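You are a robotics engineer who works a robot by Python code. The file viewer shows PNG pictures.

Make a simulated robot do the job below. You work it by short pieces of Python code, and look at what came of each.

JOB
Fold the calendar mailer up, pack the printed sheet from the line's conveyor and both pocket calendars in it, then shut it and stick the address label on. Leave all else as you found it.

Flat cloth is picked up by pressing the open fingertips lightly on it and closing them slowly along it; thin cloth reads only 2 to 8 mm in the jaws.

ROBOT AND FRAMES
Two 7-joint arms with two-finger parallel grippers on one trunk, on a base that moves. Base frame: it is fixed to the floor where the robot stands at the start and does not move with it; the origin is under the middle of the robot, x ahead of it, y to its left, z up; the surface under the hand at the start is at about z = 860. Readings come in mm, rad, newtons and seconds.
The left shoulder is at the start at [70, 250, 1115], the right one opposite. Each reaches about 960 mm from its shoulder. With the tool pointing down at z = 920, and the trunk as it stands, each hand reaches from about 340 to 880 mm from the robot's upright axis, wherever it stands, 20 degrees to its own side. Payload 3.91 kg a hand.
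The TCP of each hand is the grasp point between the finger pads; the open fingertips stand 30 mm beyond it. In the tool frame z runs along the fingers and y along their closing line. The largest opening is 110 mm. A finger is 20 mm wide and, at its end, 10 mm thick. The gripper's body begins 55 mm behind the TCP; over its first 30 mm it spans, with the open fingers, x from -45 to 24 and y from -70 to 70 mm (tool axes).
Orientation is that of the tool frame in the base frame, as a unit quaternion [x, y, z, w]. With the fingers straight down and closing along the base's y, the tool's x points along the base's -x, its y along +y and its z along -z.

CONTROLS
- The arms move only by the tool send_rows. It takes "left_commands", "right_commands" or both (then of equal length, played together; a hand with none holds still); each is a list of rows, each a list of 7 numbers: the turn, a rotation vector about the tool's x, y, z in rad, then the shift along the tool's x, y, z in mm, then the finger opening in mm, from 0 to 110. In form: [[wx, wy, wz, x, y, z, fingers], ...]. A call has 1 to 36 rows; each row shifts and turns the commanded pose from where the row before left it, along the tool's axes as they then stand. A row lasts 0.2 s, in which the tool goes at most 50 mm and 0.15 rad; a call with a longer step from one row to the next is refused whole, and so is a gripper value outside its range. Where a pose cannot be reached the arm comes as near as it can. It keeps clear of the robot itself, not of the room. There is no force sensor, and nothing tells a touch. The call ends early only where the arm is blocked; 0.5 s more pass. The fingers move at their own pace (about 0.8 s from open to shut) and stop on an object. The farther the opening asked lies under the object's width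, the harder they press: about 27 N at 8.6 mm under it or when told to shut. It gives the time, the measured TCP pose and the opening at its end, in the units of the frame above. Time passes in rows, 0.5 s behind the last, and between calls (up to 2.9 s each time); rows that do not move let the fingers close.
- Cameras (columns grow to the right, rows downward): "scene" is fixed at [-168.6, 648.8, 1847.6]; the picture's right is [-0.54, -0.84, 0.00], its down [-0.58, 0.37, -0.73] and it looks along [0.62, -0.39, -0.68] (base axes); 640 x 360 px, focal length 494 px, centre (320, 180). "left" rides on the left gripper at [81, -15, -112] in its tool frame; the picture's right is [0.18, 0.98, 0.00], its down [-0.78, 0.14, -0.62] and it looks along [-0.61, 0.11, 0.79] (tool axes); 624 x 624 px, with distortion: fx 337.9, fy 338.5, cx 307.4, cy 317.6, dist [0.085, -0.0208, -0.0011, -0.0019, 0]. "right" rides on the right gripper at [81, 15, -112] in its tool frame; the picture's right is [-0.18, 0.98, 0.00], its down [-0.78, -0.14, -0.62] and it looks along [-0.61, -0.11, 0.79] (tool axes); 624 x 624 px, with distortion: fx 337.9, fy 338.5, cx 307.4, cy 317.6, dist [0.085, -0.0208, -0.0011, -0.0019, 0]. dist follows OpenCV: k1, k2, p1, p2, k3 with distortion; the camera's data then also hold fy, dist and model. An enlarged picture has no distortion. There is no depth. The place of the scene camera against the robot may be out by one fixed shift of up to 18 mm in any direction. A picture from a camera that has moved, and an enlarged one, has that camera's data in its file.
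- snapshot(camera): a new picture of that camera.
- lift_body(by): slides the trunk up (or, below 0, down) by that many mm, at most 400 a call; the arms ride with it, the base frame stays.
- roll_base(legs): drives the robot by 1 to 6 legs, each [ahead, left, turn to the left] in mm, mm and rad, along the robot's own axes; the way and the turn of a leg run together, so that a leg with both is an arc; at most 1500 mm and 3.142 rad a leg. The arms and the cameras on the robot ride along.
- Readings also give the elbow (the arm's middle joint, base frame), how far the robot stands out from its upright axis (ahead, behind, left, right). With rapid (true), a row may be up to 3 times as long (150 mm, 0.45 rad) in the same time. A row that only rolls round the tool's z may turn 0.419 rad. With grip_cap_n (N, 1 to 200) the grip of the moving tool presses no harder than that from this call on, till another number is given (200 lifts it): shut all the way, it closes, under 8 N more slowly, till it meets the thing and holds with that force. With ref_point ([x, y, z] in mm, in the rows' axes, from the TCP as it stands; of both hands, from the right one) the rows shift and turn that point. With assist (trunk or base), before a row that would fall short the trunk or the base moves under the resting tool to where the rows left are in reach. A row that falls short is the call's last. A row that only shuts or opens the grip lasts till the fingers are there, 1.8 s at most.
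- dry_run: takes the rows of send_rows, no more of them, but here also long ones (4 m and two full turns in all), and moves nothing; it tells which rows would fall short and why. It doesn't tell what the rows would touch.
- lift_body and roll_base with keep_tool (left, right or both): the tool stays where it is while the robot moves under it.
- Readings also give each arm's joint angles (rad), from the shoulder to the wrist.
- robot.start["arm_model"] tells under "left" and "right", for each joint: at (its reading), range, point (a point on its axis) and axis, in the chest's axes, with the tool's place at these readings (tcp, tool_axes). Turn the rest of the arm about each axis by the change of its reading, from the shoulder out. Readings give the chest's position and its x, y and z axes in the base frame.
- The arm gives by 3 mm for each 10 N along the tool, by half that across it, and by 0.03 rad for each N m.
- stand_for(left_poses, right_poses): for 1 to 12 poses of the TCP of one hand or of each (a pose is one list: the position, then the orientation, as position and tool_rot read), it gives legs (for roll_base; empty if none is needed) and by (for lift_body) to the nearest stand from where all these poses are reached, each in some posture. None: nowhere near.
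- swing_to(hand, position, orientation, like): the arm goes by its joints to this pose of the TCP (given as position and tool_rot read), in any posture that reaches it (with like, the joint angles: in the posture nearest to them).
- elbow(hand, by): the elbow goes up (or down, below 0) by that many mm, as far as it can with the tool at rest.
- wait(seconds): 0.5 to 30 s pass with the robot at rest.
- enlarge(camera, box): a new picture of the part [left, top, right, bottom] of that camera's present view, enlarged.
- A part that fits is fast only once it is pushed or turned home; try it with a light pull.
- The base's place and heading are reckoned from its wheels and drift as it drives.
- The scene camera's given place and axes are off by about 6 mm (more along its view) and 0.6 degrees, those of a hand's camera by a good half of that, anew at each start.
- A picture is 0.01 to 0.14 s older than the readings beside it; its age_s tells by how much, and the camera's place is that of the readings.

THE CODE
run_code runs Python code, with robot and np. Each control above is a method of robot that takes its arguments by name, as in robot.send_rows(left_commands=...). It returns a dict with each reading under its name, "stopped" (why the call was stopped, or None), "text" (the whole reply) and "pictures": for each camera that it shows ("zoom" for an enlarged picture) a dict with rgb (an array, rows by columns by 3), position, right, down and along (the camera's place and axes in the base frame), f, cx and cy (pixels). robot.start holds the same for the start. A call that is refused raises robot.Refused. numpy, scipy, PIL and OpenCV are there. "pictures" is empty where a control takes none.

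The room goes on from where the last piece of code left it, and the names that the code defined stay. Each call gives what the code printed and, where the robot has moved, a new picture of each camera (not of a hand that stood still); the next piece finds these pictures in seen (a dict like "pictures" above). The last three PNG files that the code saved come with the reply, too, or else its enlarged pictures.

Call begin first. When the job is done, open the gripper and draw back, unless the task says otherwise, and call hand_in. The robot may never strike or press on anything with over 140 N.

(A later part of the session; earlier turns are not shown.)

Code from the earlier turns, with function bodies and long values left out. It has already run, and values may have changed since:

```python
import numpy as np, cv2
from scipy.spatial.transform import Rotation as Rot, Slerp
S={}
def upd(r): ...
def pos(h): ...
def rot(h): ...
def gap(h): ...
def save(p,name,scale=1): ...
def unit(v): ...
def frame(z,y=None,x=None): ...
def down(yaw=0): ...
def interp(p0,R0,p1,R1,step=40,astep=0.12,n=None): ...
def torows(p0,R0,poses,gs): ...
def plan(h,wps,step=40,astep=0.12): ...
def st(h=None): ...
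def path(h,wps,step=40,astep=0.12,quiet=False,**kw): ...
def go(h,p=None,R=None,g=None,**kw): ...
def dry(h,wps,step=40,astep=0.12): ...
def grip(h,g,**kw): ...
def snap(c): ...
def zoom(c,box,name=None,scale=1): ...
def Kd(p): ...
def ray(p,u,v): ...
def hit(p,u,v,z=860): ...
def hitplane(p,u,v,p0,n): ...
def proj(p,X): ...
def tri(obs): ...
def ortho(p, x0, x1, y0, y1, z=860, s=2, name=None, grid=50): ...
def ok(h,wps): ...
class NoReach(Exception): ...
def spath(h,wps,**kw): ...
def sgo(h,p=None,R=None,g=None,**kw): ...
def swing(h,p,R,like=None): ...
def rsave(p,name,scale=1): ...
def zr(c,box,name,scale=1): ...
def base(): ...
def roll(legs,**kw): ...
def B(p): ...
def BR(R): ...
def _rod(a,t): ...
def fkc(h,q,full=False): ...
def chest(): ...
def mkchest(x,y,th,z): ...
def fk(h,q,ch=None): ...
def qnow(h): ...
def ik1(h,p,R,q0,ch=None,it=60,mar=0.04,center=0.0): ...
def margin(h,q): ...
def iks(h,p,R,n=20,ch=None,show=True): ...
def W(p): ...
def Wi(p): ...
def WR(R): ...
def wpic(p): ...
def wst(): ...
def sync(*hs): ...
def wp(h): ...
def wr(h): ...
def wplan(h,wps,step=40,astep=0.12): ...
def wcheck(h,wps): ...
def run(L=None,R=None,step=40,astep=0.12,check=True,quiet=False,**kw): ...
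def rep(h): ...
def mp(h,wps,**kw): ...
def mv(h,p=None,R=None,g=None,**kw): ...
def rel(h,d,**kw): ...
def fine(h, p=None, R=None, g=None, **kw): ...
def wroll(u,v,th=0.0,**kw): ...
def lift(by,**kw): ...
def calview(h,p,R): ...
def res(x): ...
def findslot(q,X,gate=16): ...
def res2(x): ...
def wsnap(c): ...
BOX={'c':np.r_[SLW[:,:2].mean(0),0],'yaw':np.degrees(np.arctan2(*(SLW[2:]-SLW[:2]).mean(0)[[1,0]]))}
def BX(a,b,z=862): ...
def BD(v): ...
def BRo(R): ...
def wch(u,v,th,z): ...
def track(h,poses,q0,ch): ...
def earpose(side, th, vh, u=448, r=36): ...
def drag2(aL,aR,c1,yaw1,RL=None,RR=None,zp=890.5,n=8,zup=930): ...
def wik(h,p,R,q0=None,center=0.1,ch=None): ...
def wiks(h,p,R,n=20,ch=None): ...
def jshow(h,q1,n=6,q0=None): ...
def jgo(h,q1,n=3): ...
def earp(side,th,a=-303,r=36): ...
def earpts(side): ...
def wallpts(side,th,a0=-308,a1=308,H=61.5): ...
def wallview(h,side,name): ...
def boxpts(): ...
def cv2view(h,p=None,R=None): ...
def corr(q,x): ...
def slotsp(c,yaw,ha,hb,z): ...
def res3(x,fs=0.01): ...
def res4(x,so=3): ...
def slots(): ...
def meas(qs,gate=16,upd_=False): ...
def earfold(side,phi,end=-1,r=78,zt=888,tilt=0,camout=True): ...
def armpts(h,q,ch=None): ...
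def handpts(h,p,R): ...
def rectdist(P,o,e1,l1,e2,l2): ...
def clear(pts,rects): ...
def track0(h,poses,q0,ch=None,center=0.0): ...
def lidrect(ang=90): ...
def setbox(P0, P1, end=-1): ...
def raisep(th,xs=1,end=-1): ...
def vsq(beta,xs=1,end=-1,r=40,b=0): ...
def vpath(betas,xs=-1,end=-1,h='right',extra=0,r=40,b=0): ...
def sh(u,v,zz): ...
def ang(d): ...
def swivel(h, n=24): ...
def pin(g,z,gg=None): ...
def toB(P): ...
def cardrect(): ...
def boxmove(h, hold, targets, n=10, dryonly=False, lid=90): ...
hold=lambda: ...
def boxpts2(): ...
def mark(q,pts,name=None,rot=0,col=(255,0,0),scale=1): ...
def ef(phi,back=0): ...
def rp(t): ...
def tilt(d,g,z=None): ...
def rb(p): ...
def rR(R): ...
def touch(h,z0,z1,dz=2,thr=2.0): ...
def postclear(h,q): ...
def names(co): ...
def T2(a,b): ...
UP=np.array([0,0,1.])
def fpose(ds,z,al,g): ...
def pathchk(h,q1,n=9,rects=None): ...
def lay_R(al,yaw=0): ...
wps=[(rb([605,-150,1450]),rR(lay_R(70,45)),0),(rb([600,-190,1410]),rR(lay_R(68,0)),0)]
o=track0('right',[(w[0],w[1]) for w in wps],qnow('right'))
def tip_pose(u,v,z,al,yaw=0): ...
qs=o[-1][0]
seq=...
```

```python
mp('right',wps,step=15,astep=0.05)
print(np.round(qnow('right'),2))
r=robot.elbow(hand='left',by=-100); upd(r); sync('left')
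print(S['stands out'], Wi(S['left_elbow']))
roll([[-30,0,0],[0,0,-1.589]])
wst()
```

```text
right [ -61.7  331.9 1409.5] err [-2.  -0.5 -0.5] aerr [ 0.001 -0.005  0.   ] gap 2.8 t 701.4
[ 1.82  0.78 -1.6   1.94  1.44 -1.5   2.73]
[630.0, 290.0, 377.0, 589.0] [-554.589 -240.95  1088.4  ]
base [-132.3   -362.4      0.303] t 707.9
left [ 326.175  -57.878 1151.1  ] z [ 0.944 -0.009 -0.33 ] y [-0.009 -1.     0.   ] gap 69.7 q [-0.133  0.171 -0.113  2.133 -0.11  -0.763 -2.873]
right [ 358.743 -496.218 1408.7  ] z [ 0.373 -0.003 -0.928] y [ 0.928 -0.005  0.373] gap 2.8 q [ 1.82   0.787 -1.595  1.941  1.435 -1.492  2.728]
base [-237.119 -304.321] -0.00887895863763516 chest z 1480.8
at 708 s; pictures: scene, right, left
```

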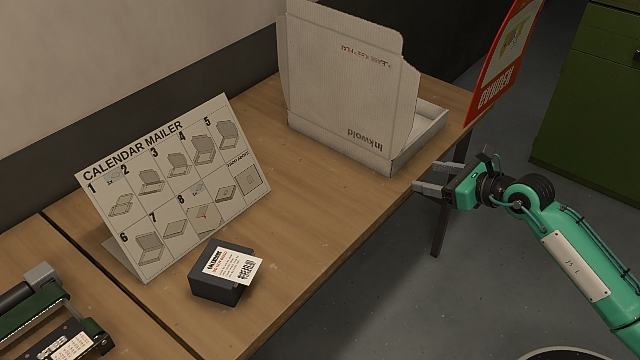

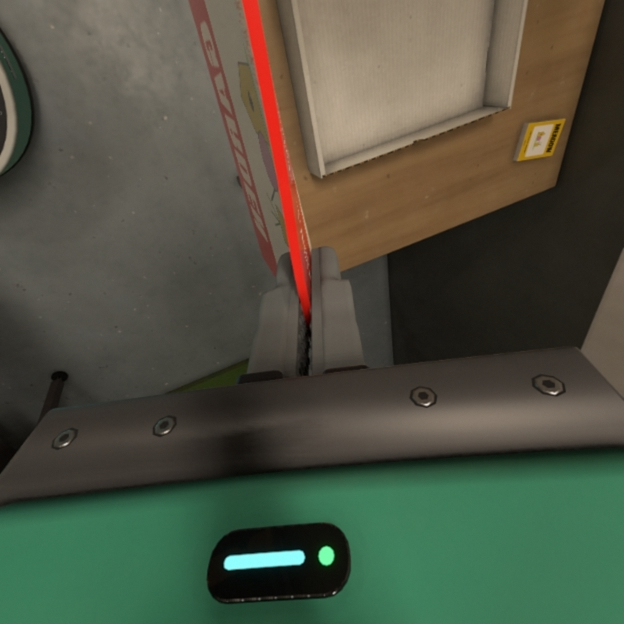

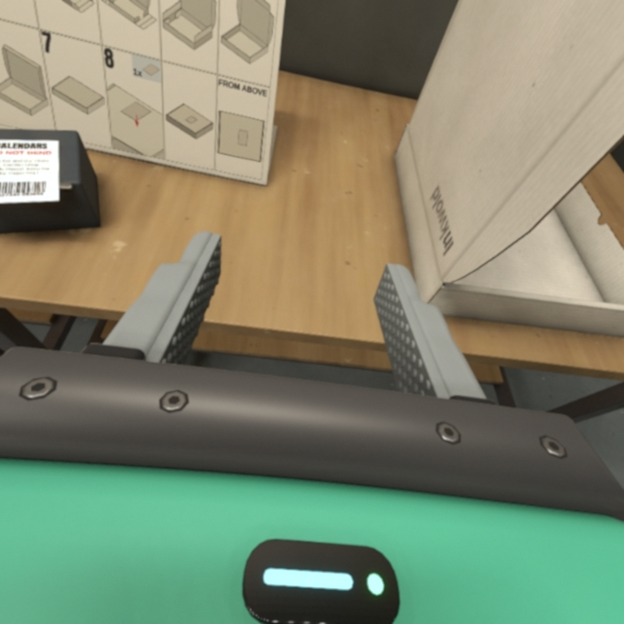

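```python
pr=wsnap('right'); pl=wsnap('left')
print(BOX)
def corners():
    return [BX(sa*a,sb*b,z) for sa in(1,-1) for sb in (1,-1) for a,b,z in [(200,165.5,925)]]
for c in corners(): print(c.round(0), np.round(proj(pr,c),0), np.round(proj(pl,c),0))
mark(pr,corners(),'a.png'); mark(pl,corners(),'b.png')
```

```text
{'c': array([ 748.277, -442.704,    0.   ]), 'yaw': np.float64(181.15154644532865)}
[ 552. -612.  925.] [[318. 186.]] [[677. 321.]]
[ 545. -281.  925.] [[ 266. -120.]] [[450. 291.]]
[ 952. -604.  925.] [[505. 119.]] [[570. 153.]]
[ 945. -273.  925.] [[ 549. -171.]] [[414. 125.]]
at 711 s; pictures: a.png, b.png
```

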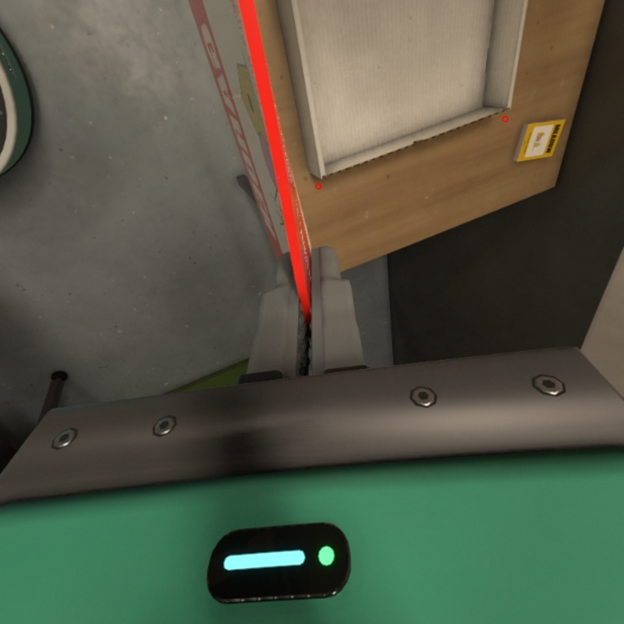

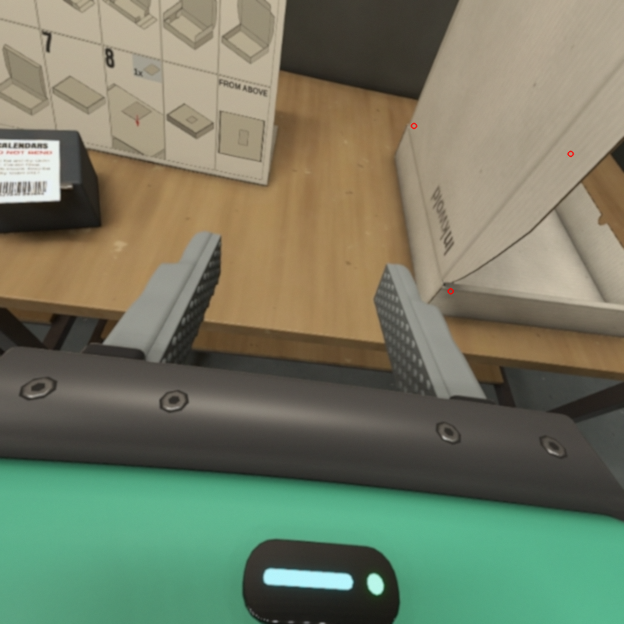

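```python
roll([[337,22,0.009]])
sync('left','right'); wst()
pr=wsnap('right'); pl=wsnap('left')
mark(pr,corners(),'a.png')
```

```text
base [ 189.8   -237.1      0.314] t 714.3
left [ 668.605  -32.424 1150.1  ] z [ 0.943 -0.002 -0.332] y [-0.002 -1.     0.   ] gap 69.7 q [-0.133  0.171 -0.113  2.133 -0.108 -0.763 -2.873]
right [ 705.984 -471.159 1408.1  ] z [ 0.374  0.001 -0.927] y [0.927 0.002 0.374] gap 2.8 q [ 1.82   0.787 -1.595  1.941  1.436 -1.492  2.73 ]
base [ 107.89  -283.902] 0.0021210413623648505 chest z 1480.8
at 715 s; pictures: scene, right, left, a.png
```

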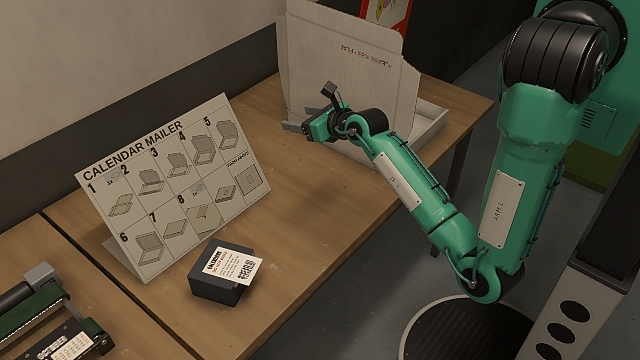

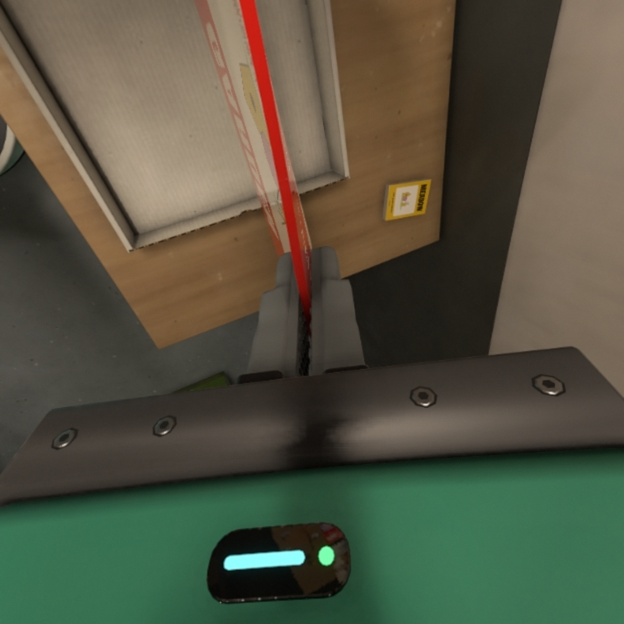

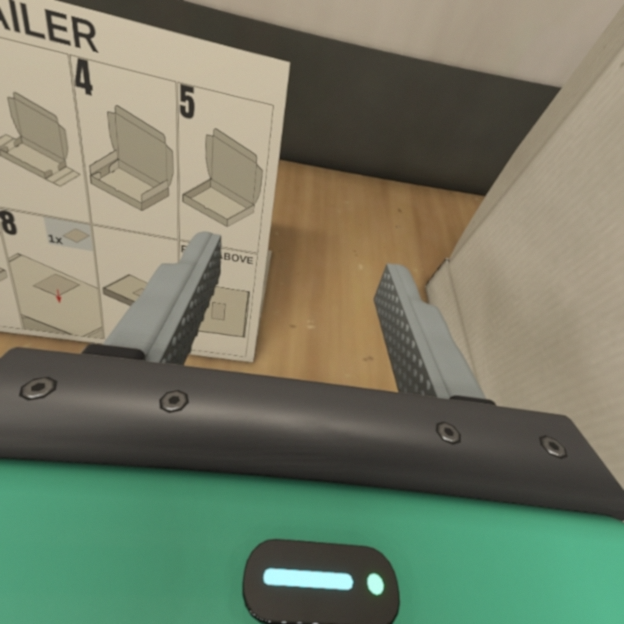

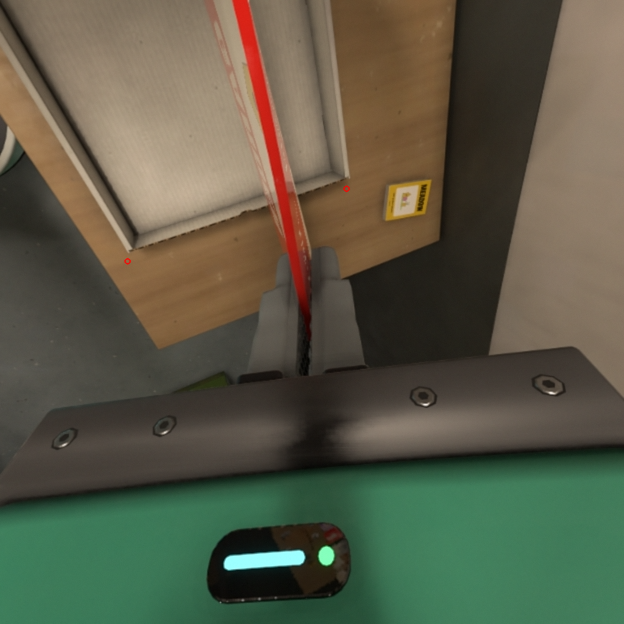

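```python
upd(robot.wait(seconds=3))
pr=wsnap('right')
ortho(pr,500,1000,-680,-240,z=925,s=2,name='o.png')
print(hit(pr,130,251,z=925).round(1),hit(pr,349,177,z=925).round(1))
print('table corners',hit(pr,159,348,z=860).round(1),hit(pr,439,240,z=860).round(1))
print('meadow',[hit(pr,*x,z=874).round(0) for x in [(389,186),(431,179),(427,213),(385,221)]])
```

```text
[ 563.2 -598.3  925. ] [ 959.6 -586.4  925. ]
table corners [ 506. -837.  860.] [1223.7 -826.1  860. ]
meadow [array([1074., -646.,  874.]), array([1178., -661.,  874.]), array([1172., -735.,  874.]), array([1062., -719.,  874.])]
at 721 s; pictures: scene, o.png
```

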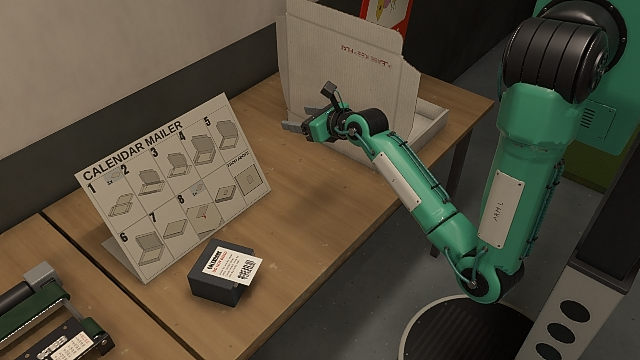

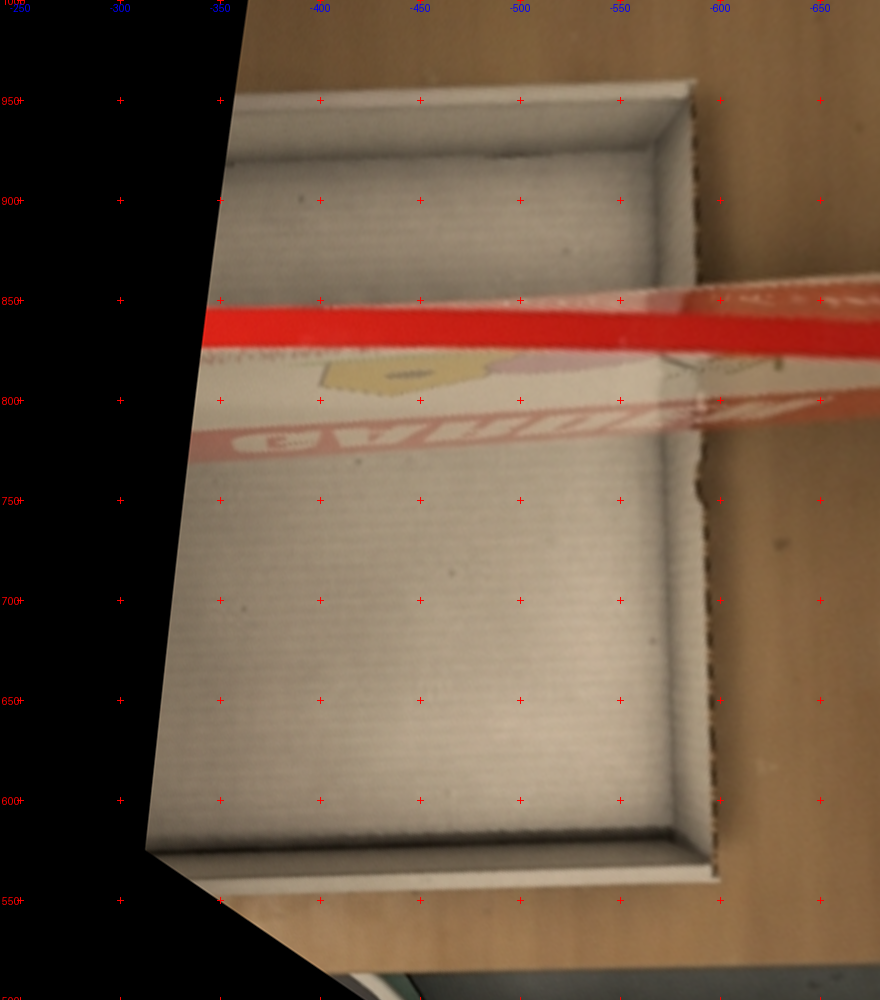

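```python
BOX['c']=np.array([755.,-427.6,0]); BOX['yaw']=181.75
from scipy.optimize import minimize
def elast(h,al,L=315,c=110,N=30,th0=None):
    ds=L/N
    def E(th):
        t=np.r_[np.radians(al),th]
        z=h-np.cumsum(np.sin(th))*ds
        zm=z+np.sin(th)*ds/2
        k=np.diff(t); k2=k**2; k2[0]*=2
        return (0.5*c**3*k2.sum()/ds+zm.sum()*ds+50*(np.minimum(z,0)**2).sum())/1e3
    if th0 is None: th0=np.linspace(np.radians(al),np.radians(al)*0.3,N)
    r=minimize(E,th0,method='L-BFGS-B',options=dict(maxiter=5000,maxfun=200000))
    th=r.x
    return np.cos(th).sum()*ds, h-np.sin(th).sum()*ds, np.degrees(th[-1]), th
SCHED=[(340,72),(305,74),(290,72),(265,68),(235,62),(200,56),(165,50),(130,44),(100,40),(75,37),(60,35)]
LAY=[]
for h,al in SCHED:
    x,z,te,th=elast(h,al); LAY.append((h,al,x)); print(h,al,'reach',round(x),'end z',round(z,1),'end ang',round(te))
```

```text
340 72 reach 27 end z 26.9 end ang 88
305 74 reach 73 end z -1.0 end ang 71
290 72 reach 114 end z -1.0 end ang 56
265 68 reach 157 end z -1.1 end ang 41
235 62 reach 194 end z -1.1 end ang 27
200 56 reach 225 end z -1.2 end ang 14
165 50 reach 248 end z -0.9 end ang 4
130 44 reach 270 end z -0.2 end ang 0
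100 40 reach 285 end z -0.0 end ang 0
75 37 reach 296 end z -0.1 end ang 0
60 35 reach 301 end z -0.1 end ang 0
at 721 s; pictures: none, as the robot has not moved
```

```python
def laypose(a,b,h,al):
    R=lay_R(al,BOX['yaw']-180); P=BX(a,b,863+h)
    return (P-30*R.as_matrix()[:,2],R,0)
lift(-80); sync('left','right')
mp('right',[laypose(-120,12,410,72)],step=10)
upd(robot.wait(seconds=2))
print(np.round(qnow('right'),2),clear(armpts('right',qnow('right')),lidrect()))
zoom('scene',[260,0,460,200],'z.png')
```

```text
chest z 1402.8
right [ 867.1 -435.1 1301.6] err [1.1 1.1 0.1] aerr [-0.002 -0.007 -0.003] gap 2.8 t 726.7
[ 1.73  0.47 -1.61  1.3   1.47 -1.41  2.38] (115, 'cam')
at 729 s; pictures: scene, right, left, z.png
```

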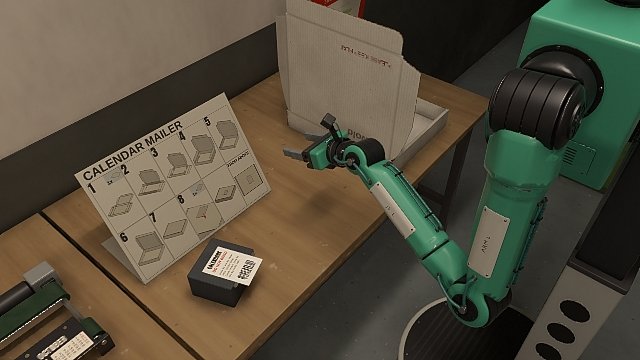

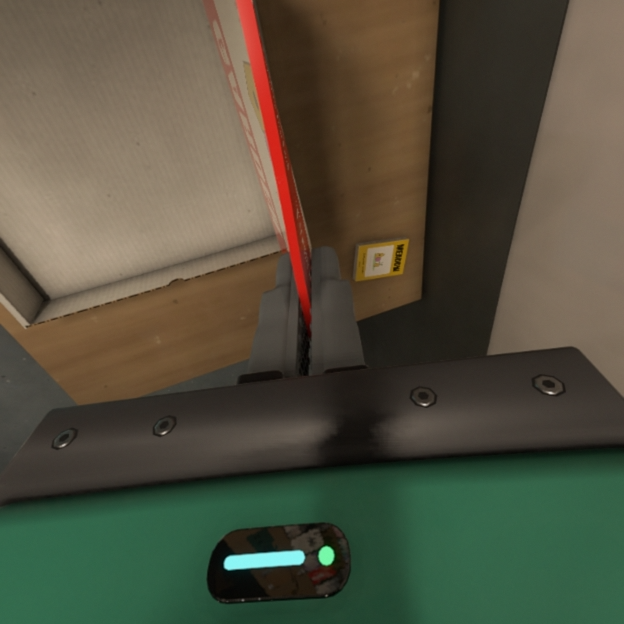

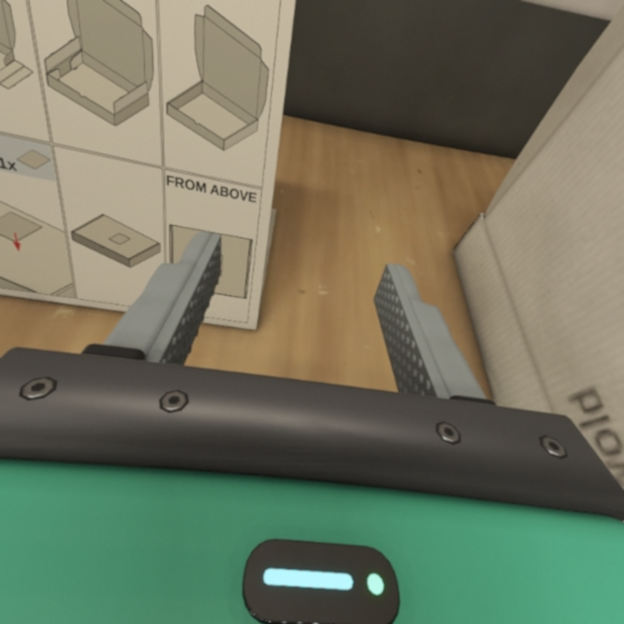

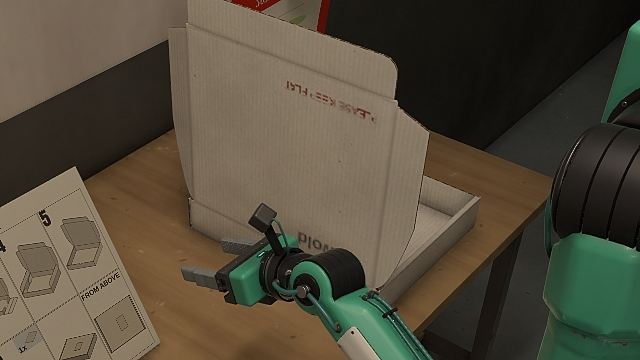

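```python
pr=wsnap('right')
for px in [(206,0),(245,130),(281,246)]:
    X=hit(pr,*px,z=960); print(X.round(0),np.round(toB(X),0))
for px in [(25,326),(177,283),(283,258)]:
    X=hit(pr,*px,z=924); print('wall',X.round(0),np.round(toB(X),1))
z=zoom('right',[220,180,340,300],'z.png')
```

```text
[ 898. -315.  960.] [-146. -108.  960.]
[ 905. -420.  960.] [-150.   -3.  960.]
[ 918. -566.  960.] [-158.  143.  960.]
wall [ 560. -599.  924.] [199.9 165.7 924. ]
wall [ 760. -596.  924.] [  0.5 168.4 924. ]
wall [ 922. -603.  924.] [-162.   180.5  924. ]
at 730 s; pictures: z.png
```

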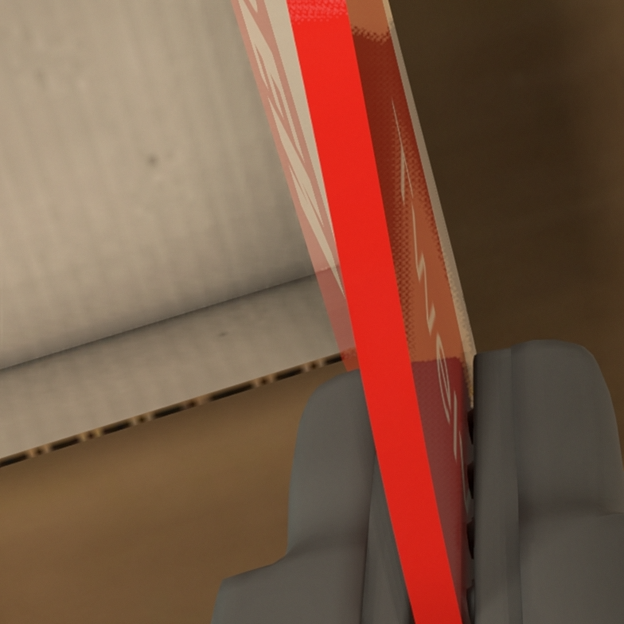

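```python
mp('right',[laypose(-130,2,390,72),laypose(-138,2,330,74)],step=8)
upd(robot.wait(seconds=1))
pa=wsnap('right'); save(pa,'a.png')
mp('right',[laypose(-130,2,312,74),laypose(-108,2,303,74),laypose(-70,2,288,72),laypose(-27,2,264,68)],step=8)
print(np.round(qnow('right'),2),clear(armpts('right',qnow('right')),lidrect()))
```

```text
right [ 886.1 -424.8 1220.8] err [ 1.4  0.8 -1. ] aerr [ 0.001 -0.005  0.001] gap 2.8 t 732.8
right [ 770.2 -428.6 1153.5] err [-0.6  0.5 -1.3] aerr [-0.001  0.     0.005] gap 2.8 t 738.6
[ 1.54  0.62 -1.72  1.72  1.16 -1.24  2.73] (48, 'cam')
at 739 s; pictures: scene, right, a.png
```

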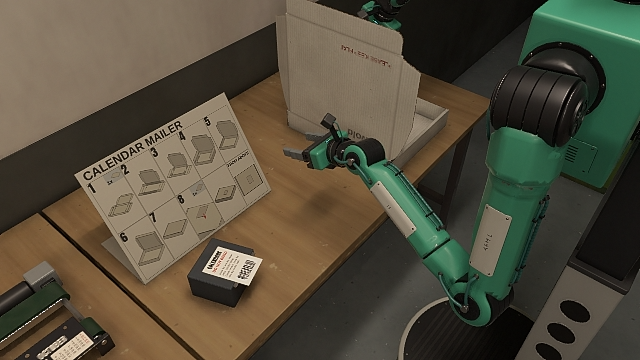

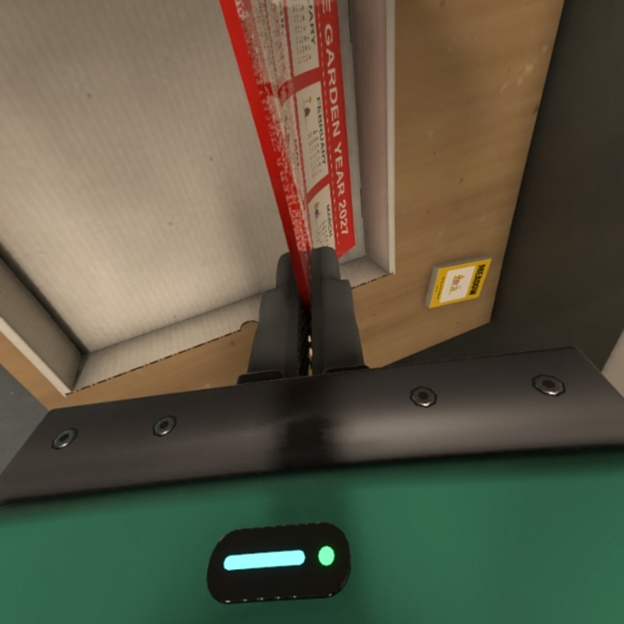

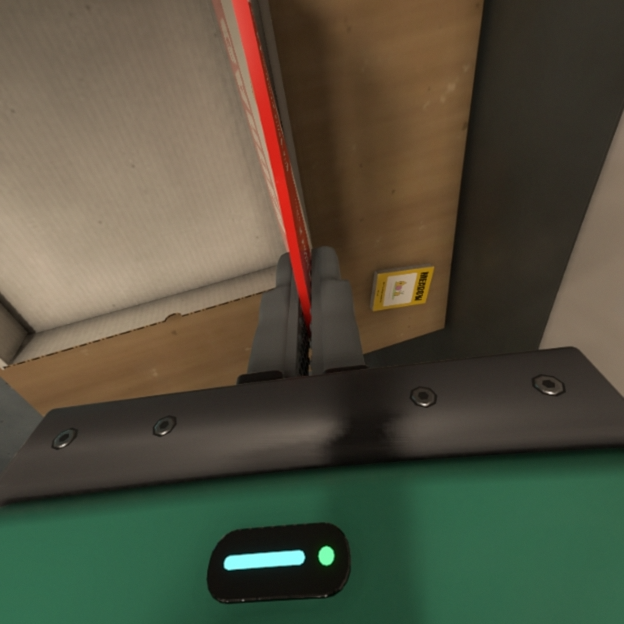

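```python
pr=wsnap('right')
for px in [(355,244),(338,0)]:
    print(np.round(toB(hit(pr,*px,z=865)),1))
print('floor corner',np.round(toB(hit(pr,366,255,z=863)),1), 'top',np.round(toB(hit(pr,395,273,z=925)),1))
mp('right',[laypose(-185+x,2,h,al) for h,al,x in LAY[4:7]],step=8)
print(np.round(qnow('right'),2),clear(armpts('right',qnow('right')),lidrect()),Wi(S['right_elbow']))
```

```text
[-177.6  143.1  865. ]
[-180.3  -97.5  865. ]
floor corner [-194.4  167.   863. ] top [-202.4  170.   925. ]
right [ 673.2 -433.  1050.9] err [ 0.8 -0.8 -0.1] aerr [-0.004 -0.006  0.001] gap 2.8 t 744.1
[ 0.97  0.74 -1.46  2.05  0.35 -1.33  2.95] (48, 'cam') [ 432.256 -786.372 1228.7  ]
at 744 s; pictures: scene, right
```

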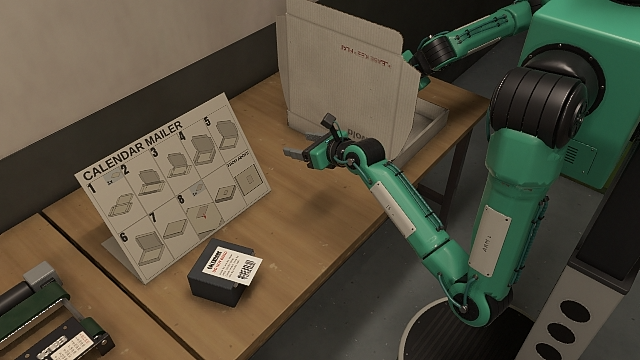

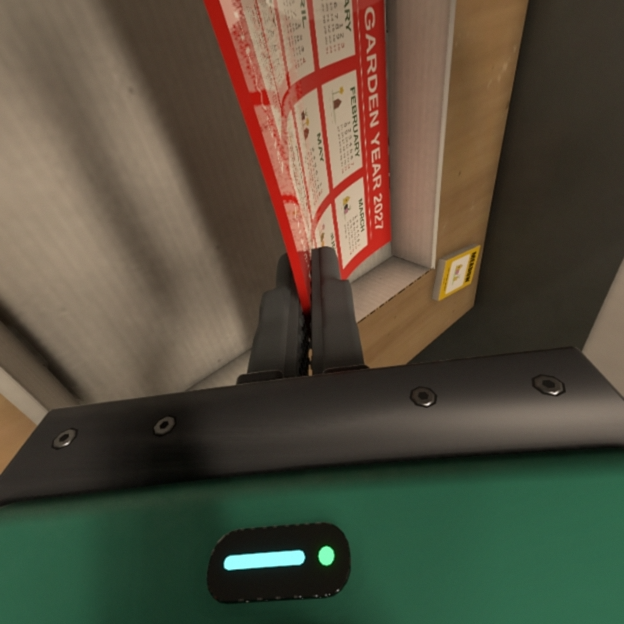

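```python
def wallrects():
    out=[]
    ea=BD([1,0,0]); eb=BD([0,1,0])
    for s in (1,-1):
        out.append((BX(s*191,-164,860),eb,328,UP,67)); out.append((BX(s*200,-164,860),eb,328,UP,67))
        out.append((BX(-200,s*164,860),ea,400,UP,64))
    return out
for h,al,x in LAY[7:]:
    P=laypose(-183+x,9,h,al); print(h,al,clear(handpts('right',P[0],P[1]),wallrects()),clear(handpts('right',P[0],P[1]),lidrect()))
mp('right',[laypose(-183+x,9,h,al) for h,al,x in LAY[7:10]],step=8)
print(np.round(qnow('right'),2),clear(armpts('right',qnow('right')),lidrect()),Wi(S['right_elbow']))
```

```text
130 44 (79, 'body') (54, 'cam')
100 40 (43, 'body') (54, 'cam')
75 37 (21, 'body') (54, 'cam')
60 35 (18, 'body') (54, 'cam')
right [ 619.  -438.9  955.5] err [ 0.7  1.9 -0.6] aerr [ 0.004 -0.003  0.003] gap 2.8 t 747.8
[ 0.32  0.67 -1.08  2.01 -0.29 -1.15  2.84] (53, 'cam') [ 285.217 -768.596 1098.2  ]
at 748 s; pictures: scene, right
```

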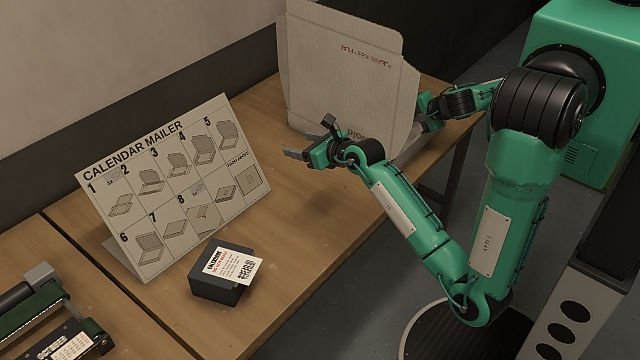

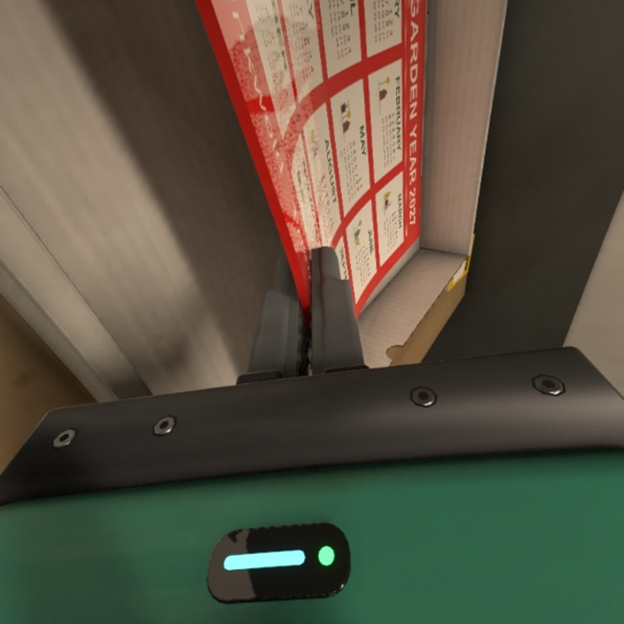

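```python
def lowtip(a,b,h,al,g):
    R=lay_R(al,BOX['yaw']-180); M=R.as_matrix(); P=BX(a,b,863+h)
    upn=M[:,1]*np.sign(M[2,1])
    return (P-30*M[:,2]+upn*g/2,R,g)
wps=[lowtip(118,9,58,36,14),lowtip(118,9,58,36,28),lowtip(150,9,66,42,32),lowtip(180,9,80,48,32)]
for P in wps: print(clear(handpts('right',P[0],P[1]),wallrects()))
mp('right',[laypose(117,9,60,36)],step=8)
mp('right',wps[:2],step=4)
mp('right',wps[2:],step=5)
upd(robot.wait(seconds=1))
pa=wsnap('right'); save(pa,'a.png')
mp('right',[lowtip(150,20,220,70,40)],step=25)
```

```text
(15, 'body')
(14, 'body')
(49, 'body')
(84, 'body')
right [ 614.5 -439.8  938.4] err [ 0.4  1.1 -2.2] aerr [-0.    -0.003  0.002] gap 2.8 t 748.7
right [ 622.2 -440.   948.7] err [ 0.9  0.7 -1.3] aerr [0.001 0.002 0.003] gap 27.9 t 749.8
right [ 568.4 -442.2  975.3] err [ 1.3  0.2 -0.7] aerr [-0.004 -0.001  0.   ] gap 31.9 t 752.7
right [ 616.4 -451.2 1116.6] err [ 2.2  0.7 -1.4] aerr [-0.004 -0.005  0.   ] gap 39.8 t 755.3
at 755 s; pictures: scene, right, a.png
```

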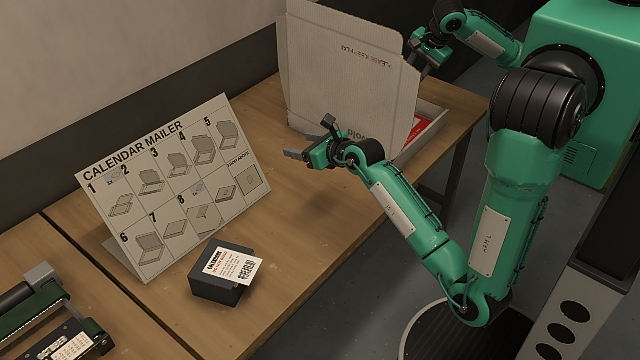

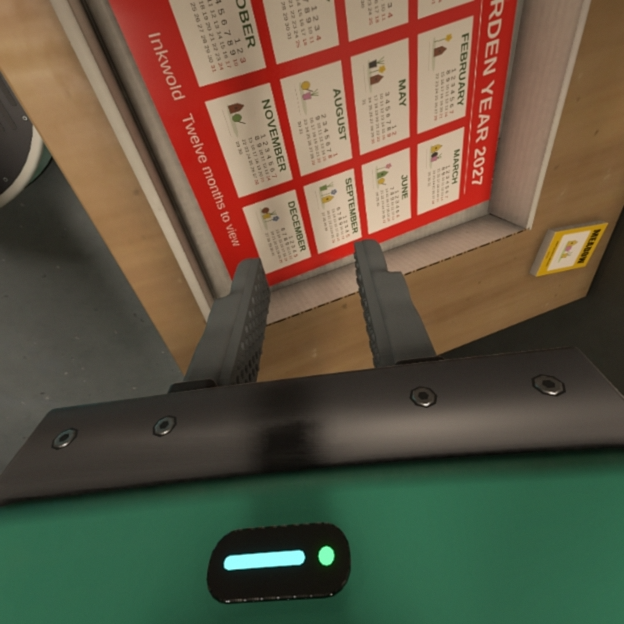

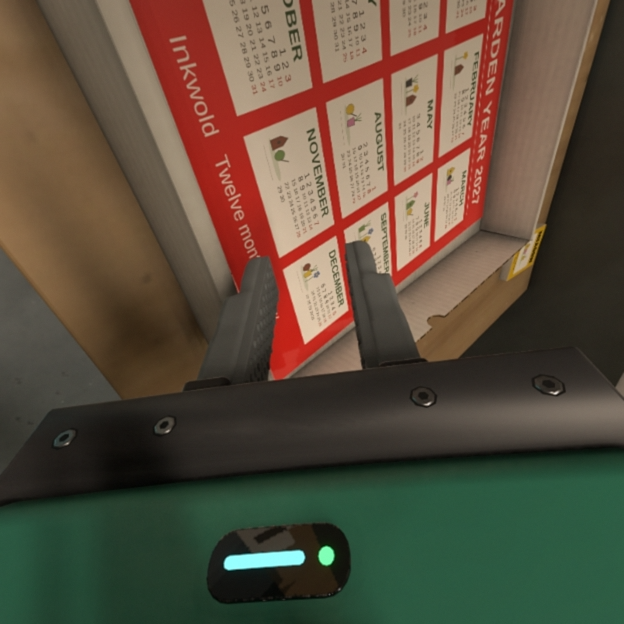

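```python
def fwd_R(al,yaw=0):   # tool pitched al below horizontal, camera on top
    al=np.radians(al); y=np.radians(yaw)
    f=np.array([np.cos(y),np.sin(y),0])
    return frame(f*np.cos(al)-UP*np.sin(al),x=f*np.sin(al)+UP*np.cos(al))
def pre(h,wps,rects,ch=None):
    for q,e,a in track0(h,[(w[0],w[1]) for w in wps],qnow(h),ch):
        ap=armpts(h,q,ch); print('  ',q.round(2),round(e,1),round(a,3),'elb',ap[6][0].round(0),clear(ap,rects),'low',round(min(p_[2]-r_ for p_,r_,n_ in ap if n_ in('upper','fore'))))
print(lay_R(70).as_matrix().round(2))
wps=[(np.array([680,-560,1150.]),lay_R(60,0)*Rot.from_rotvec([0,0,0]),110),(np.array([800,-620,1150.]),frame(fwd_R(55).as_matrix()[:,2],x=fwd_R(55).as_matrix()[:,0]+np.array([0,1,0])),110),(np.array([900,-660,1100.]),fwd_R(45),110)]
pre('right',wps,lidrect())
```

```text
[[ 0.    0.94  0.34]
 [ 1.    0.    0.  ]
 [ 0.    0.34 -0.94]]
   [ 0.51  0.68 -0.45  2.1   0.6  -1.72  2.24] 0.0 0.0 elb [ 347. -779. 1134.] (174, 'cam') low 1064
   [ 0.59  0.49 -0.25  1.73  0.47 -1.57  2.65] 0.0 0.0 elb [ 388. -718. 1116.] (275, 'cam') low 1046
   [ 0.64  0.15  0.14  1.35  0.18 -1.23  2.96] 0.1 0.0 elb [ 428. -595. 1096.] (263, 'upper') low 1026
at 755 s; pictures: none, as the robot has not moved
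```

```python
P0=np.array([720,-600,1180.]); R0=lay_R(55,0)
tgt=fwd_R(55)
print((R0.inv()*tgt).as_rotvec())
sg=-np.sign((R0.inv()*tgt).as_rotvec()[2])
wps=[(P0,R0,110)]+[(P0,R0*Rot.from_rotvec([0,0,sg*k*np.pi/2]),110) for k in (1,2,3)]
pre('right',wps,lidrect())
mp('right',wps,astep=0.14)
print(np.round(qnow('right'),2))
```

```text
[ 0.    -0.     1.571]
   [ 0.56  0.72 -0.4   2.02  0.63 -1.62  2.15] 0.0 0.0 elb [ 353. -792. 1152.] (215, 'cam') low 1082
   [ 0.79  0.96 -0.77  2.02  0.79 -1.43  0.8 ] 0.0 0.0 elb [ 357. -852. 1240.] (262, 'body') low 1170
   [ 1.01  1.05 -1.07  2.02  0.86 -1.31 -0.65] 0.0 0.0 elb [ 363. -872. 1295.] (285, 'fore') low 1225
   [ 1.21  1.09 -1.32  2.02  0.89 -1.22 -2.15] 0.0 0.0 elb [ 367. -879. 1334.] (262, 'body') low 1264
right [ 720.9 -600.6 1179.1] err [ 0.9 -0.6 -0.9] aerr [-0.001 -0.004  0.004] gap 109.6 t 764.6
[ 1.19  1.09 -1.29  2.03  0.88 -1.22 -2.15]
at 765 s; pictures: scene, right
```

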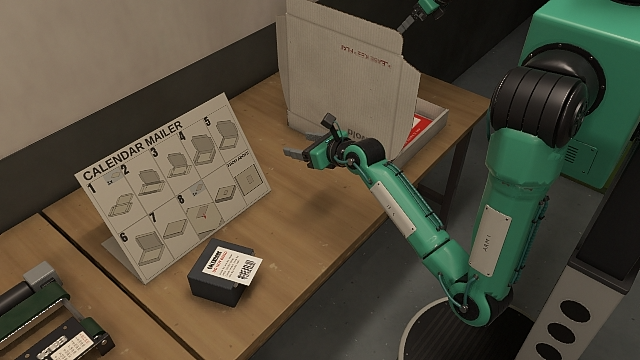

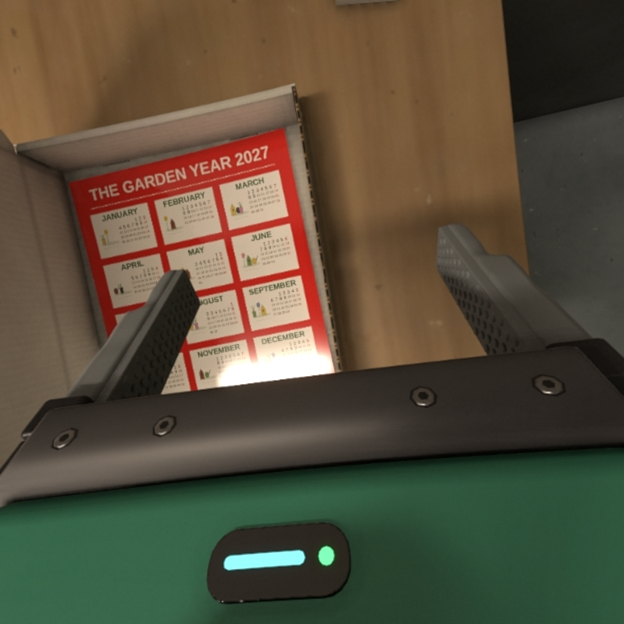

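```python
wps=[(np.array([900,-720,1090.]),fwd_R(38),110)]
pre('right',wps,lidrect()); mp('right',wps)
pa=wsnap('right')
wps=[(np.array([960,-600,1080.]),fwd_R(38,-15),110)]
pre('right',wps,lidrect()); mp('right',wps)
pb=wsnap('right')
save(pa,'a.png'); ortho(pb,1020,1240,-790,-590,z=874,s=4,name='o2.png'); ortho(pa,1020,1240,-790,-590,z=874,s=4,name='o1.png')
```

```text
[ 1.09  0.92 -1.32  1.32  0.74 -0.58 -2.39] 0.0 0.0 elb [ 409. -840. 1285.] (383, 'upper') low 1159
right [ 902.6 -718.1 1088.9] err [ 2.6  1.9 -1.1] aerr [-0.001  0.    -0.002] gap 109.6 t 766.3
   [ 1.09  0.56 -1.23  1.14  0.38 -0.91 -2.03] 0.1 0.0 elb [ 489. -731. 1244.] (248, 'body') low 1149
right [ 960.2 -599.1 1080.8] err [0.2 0.9 0.8] aerr [ 0.     0.005 -0.002] gap 109.6 t 768.1
at 768 s; pictures: scene, right, a.png, o2.png, o1.png
```

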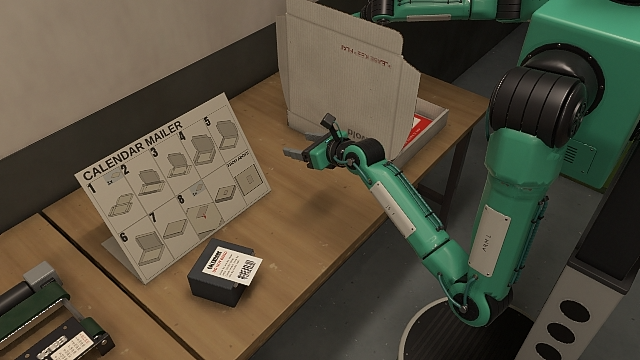

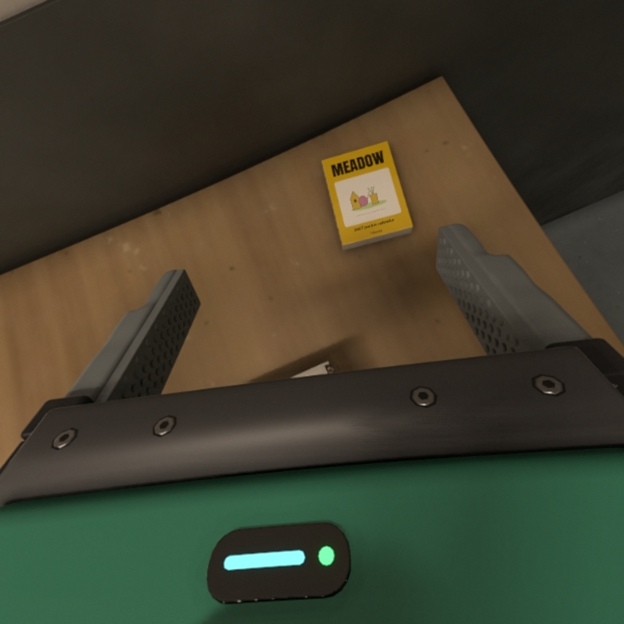

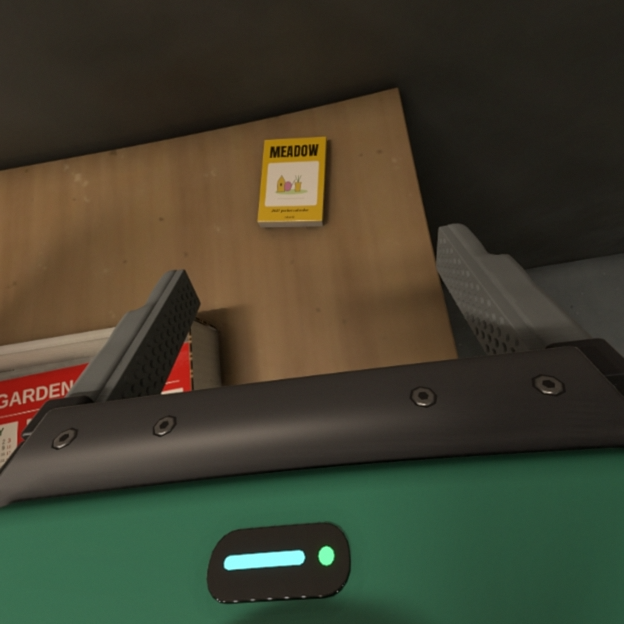

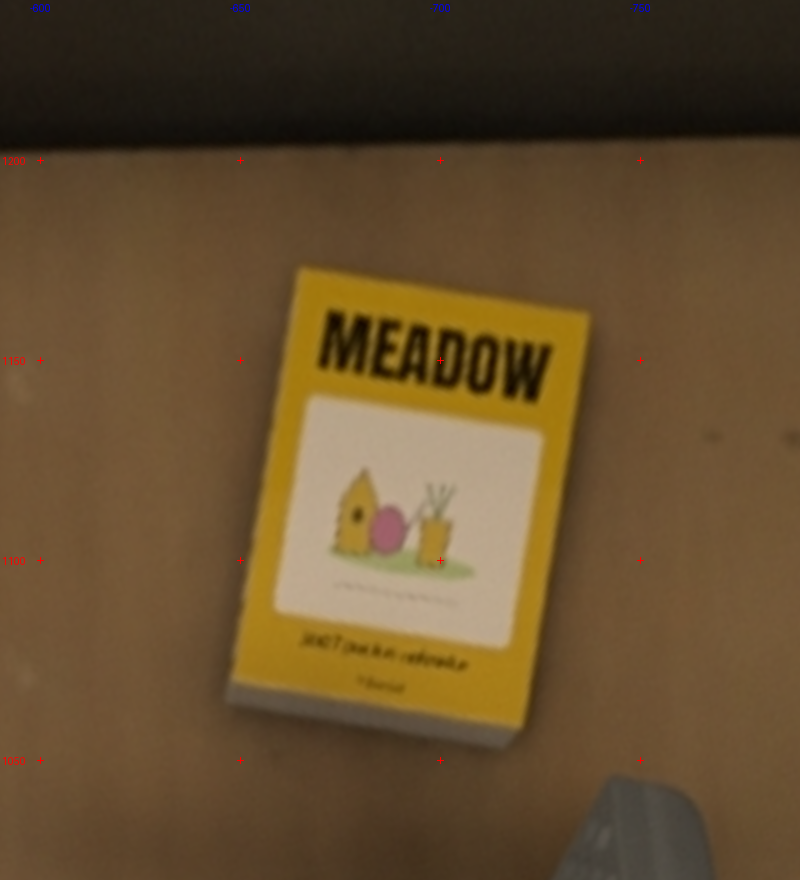

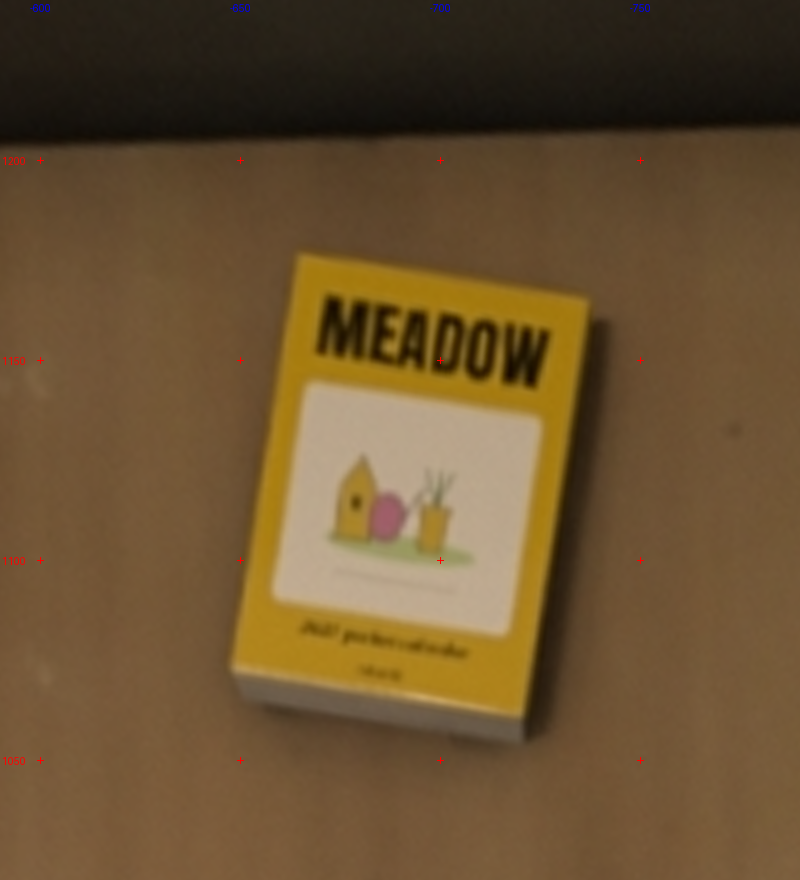

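```python
MC=np.array([1116,-692.5,0]); MY=-9
def cal_pose(c,yaw,al,zlow,off=0):
    R=fwd_R(al,yaw); M=R.as_matrix(); f=np.array([np.cos(np.radians(yaw)),np.sin(np.radians(yaw)),0])
    tip=np.array([c[0],c[1],zlow+10*np.cos(np.radians(al))])+f*off
    return tip-30*M[:,2],R
for bu,bv,th in [(200,-284,0),(200,-380,0),(200,-380,0.3)]:
  for cz in (1400,1300,1200):
    for al in (45,55):
        ch=wch(bu,bv,th,cz)
        o=track0('right',[cal_pose(MC,MY,al,960,-40),cal_pose(MC,MY,al,862.5)],qnow('right'),ch)
        q,e,a=o[-1]; ap=armpts('right',q,ch)
        print(bu,bv,th,cz,al,q.round(2),round(e,1),clear(ap,lidrect()),clear(ap,wallrects()))
```

```text
200 -284 0 1400 45 [ 1.07  0.23 -1.66  0.14  1.55 -0.27 -2.96] 23.2 (240, 'upper') (36, 'body')
200 -284 0 1400 55 [ 1.11  0.25 -1.67  0.18  1.57 -0.46 -2.96] 36.7 (244, 'upper') (43, 'body')
200 -284 0 1300 45 [ 1.11  0.43 -1.26  0.54  0.9  -0.53 -2.64] 0.2 (264, 'upper') (54, 'body')
200 -284 0 1300 55 [ 1.24  0.3  -1.66  0.25  1.56 -0.61 -2.96] 3.1 (245, 'upper') (65, 'body')
200 -284 0 1200 45 [ 1.19  0.56 -1.24  0.82  0.85 -0.74 -2.56] 0.0 (279, 'upper') (54, 'body')
200 -284 0 1200 55 [ 1.26  0.47 -1.22  0.62  1.03 -0.88 -2.78] 0.0 (267, 'upper') (68, 'body')
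200 -380 0 1400 45 [ 1.06  0.13 -1.55  0.17  1.07 -0.32 -2.56] 13.7 (311, 'upper') (44, 'body')
200 -380 0 1400 55 [ 1.12  0.23 -1.72  0.37  1.27 -0.5  -2.56] 38.2 (334, 'upper') (39, 'body')
200 -380 0 1300 45 [ 1.1   0.35 -1.28  0.66  0.66 -0.63 -2.37] 0.1 (346, 'upper') (54, 'body')
200 -380 0 1300 55 [ 1.16  0.25 -1.23  0.42  0.93 -0.74 -2.68] 0.0 (331, 'upper') (68, 'body')
200 -380 0 1200 45 [ 1.18  0.46 -1.25  0.9   0.69 -0.84 -2.36] 0.0 (354, 'body') (54, 'body')
200 -380 0 1200 55 [ 1.24  0.39 -1.23  0.72  0.9  -0.95 -2.57] 0.0 (348, 'upper') (68, 'body')
200 -380 0.3 1400 45 [ 0.86  0.72 -1.25  0.8   0.5  -0.51 -2.03] 0.1 (324, 'upper') (54, 'body')
200 -380 0.3 1400 55 [ 0.92  0.67 -1.23  0.69  0.88 -0.62 -2.41] 0.1 (319, 'upper') (68, 'body')
200 -380 0.3 1300 45 [ 0.93  0.87 -1.21  1.09  0.57 -0.72 -2.08] 0.0 (330, 'upper') (54, 'body')
200 -380 0.3 1300 55 [ 0.99  0.83 -1.2   0.99  0.85 -0.82 -2.34] 0.0 (325, 'upper') (68, 'body')
200 -380 0.3 1200 45 [ 1.03  0.97 -1.18  1.27  0.67 -0.89 -2.16] 0.3 (339, 'upper') (54, 'body')
200 -380 0.3 1200 55 [ 1.09  0.93 -1.17  1.15  0.89 -1.   -2.36] 0.0 (333, 'upper') (68, 'body')
at 768 s; pictures: none, as the robot has not moved
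```

```python
mv('right',np.array([760,-700,1130.]),fwd_R(42,-22))
wroll(200,-380,0.3)
lift(-50); sync('left','right'); wst()
P=cal_pose(MC,MY,50,990,-70)
pre('right',[P],lidrect())
mv('right',P[0],P[1],105)
pa=wsnap('right'); ortho(pa,1020,1240,-790,-590,z=872,s=4,name='o1.png')
```

```text
right [ 762.3 -699.4 1128.5] err [ 2.3  0.6 -1.5] aerr [ 0.002 -0.002  0.003] gap 109.6 t 769.7
base W [ 199.101 -380.657] 0.302
chest z 1352.9
left [ 662.207   23.014 1022.   ] z [ 0.902  0.278 -0.33 ] y [ 0.294 -0.956 -0.   ] gap 69.7 q [-0.133  0.169 -0.112  2.129 -0.108 -0.759 -2.875]
right [ 946.64  -586.046 1079.6  ] z [ 0.74  -0.066 -0.67 ] y [-0.088 -0.996  0.001] gap 109.6 q [ 0.962  1.101 -1.197  1.88   0.452 -1.182 -1.812]
base [ 199.101 -380.657] 0.30212104136236484 chest z 1352.9
   [ 0.98  1.05 -1.21  1.46  0.69 -0.97 -2.06] 0.0 0.0 elb [ 612. -871. 1239.] (338, 'body') low 1117
right [1028.5 -677.4 1018.2] err [ 0.7  1.2 -1.2] aerr [ 0.002 -0.003  0.008] gap 104.6 t 775.2
at 775 s; pictures: scene, right, left, o1.png
```

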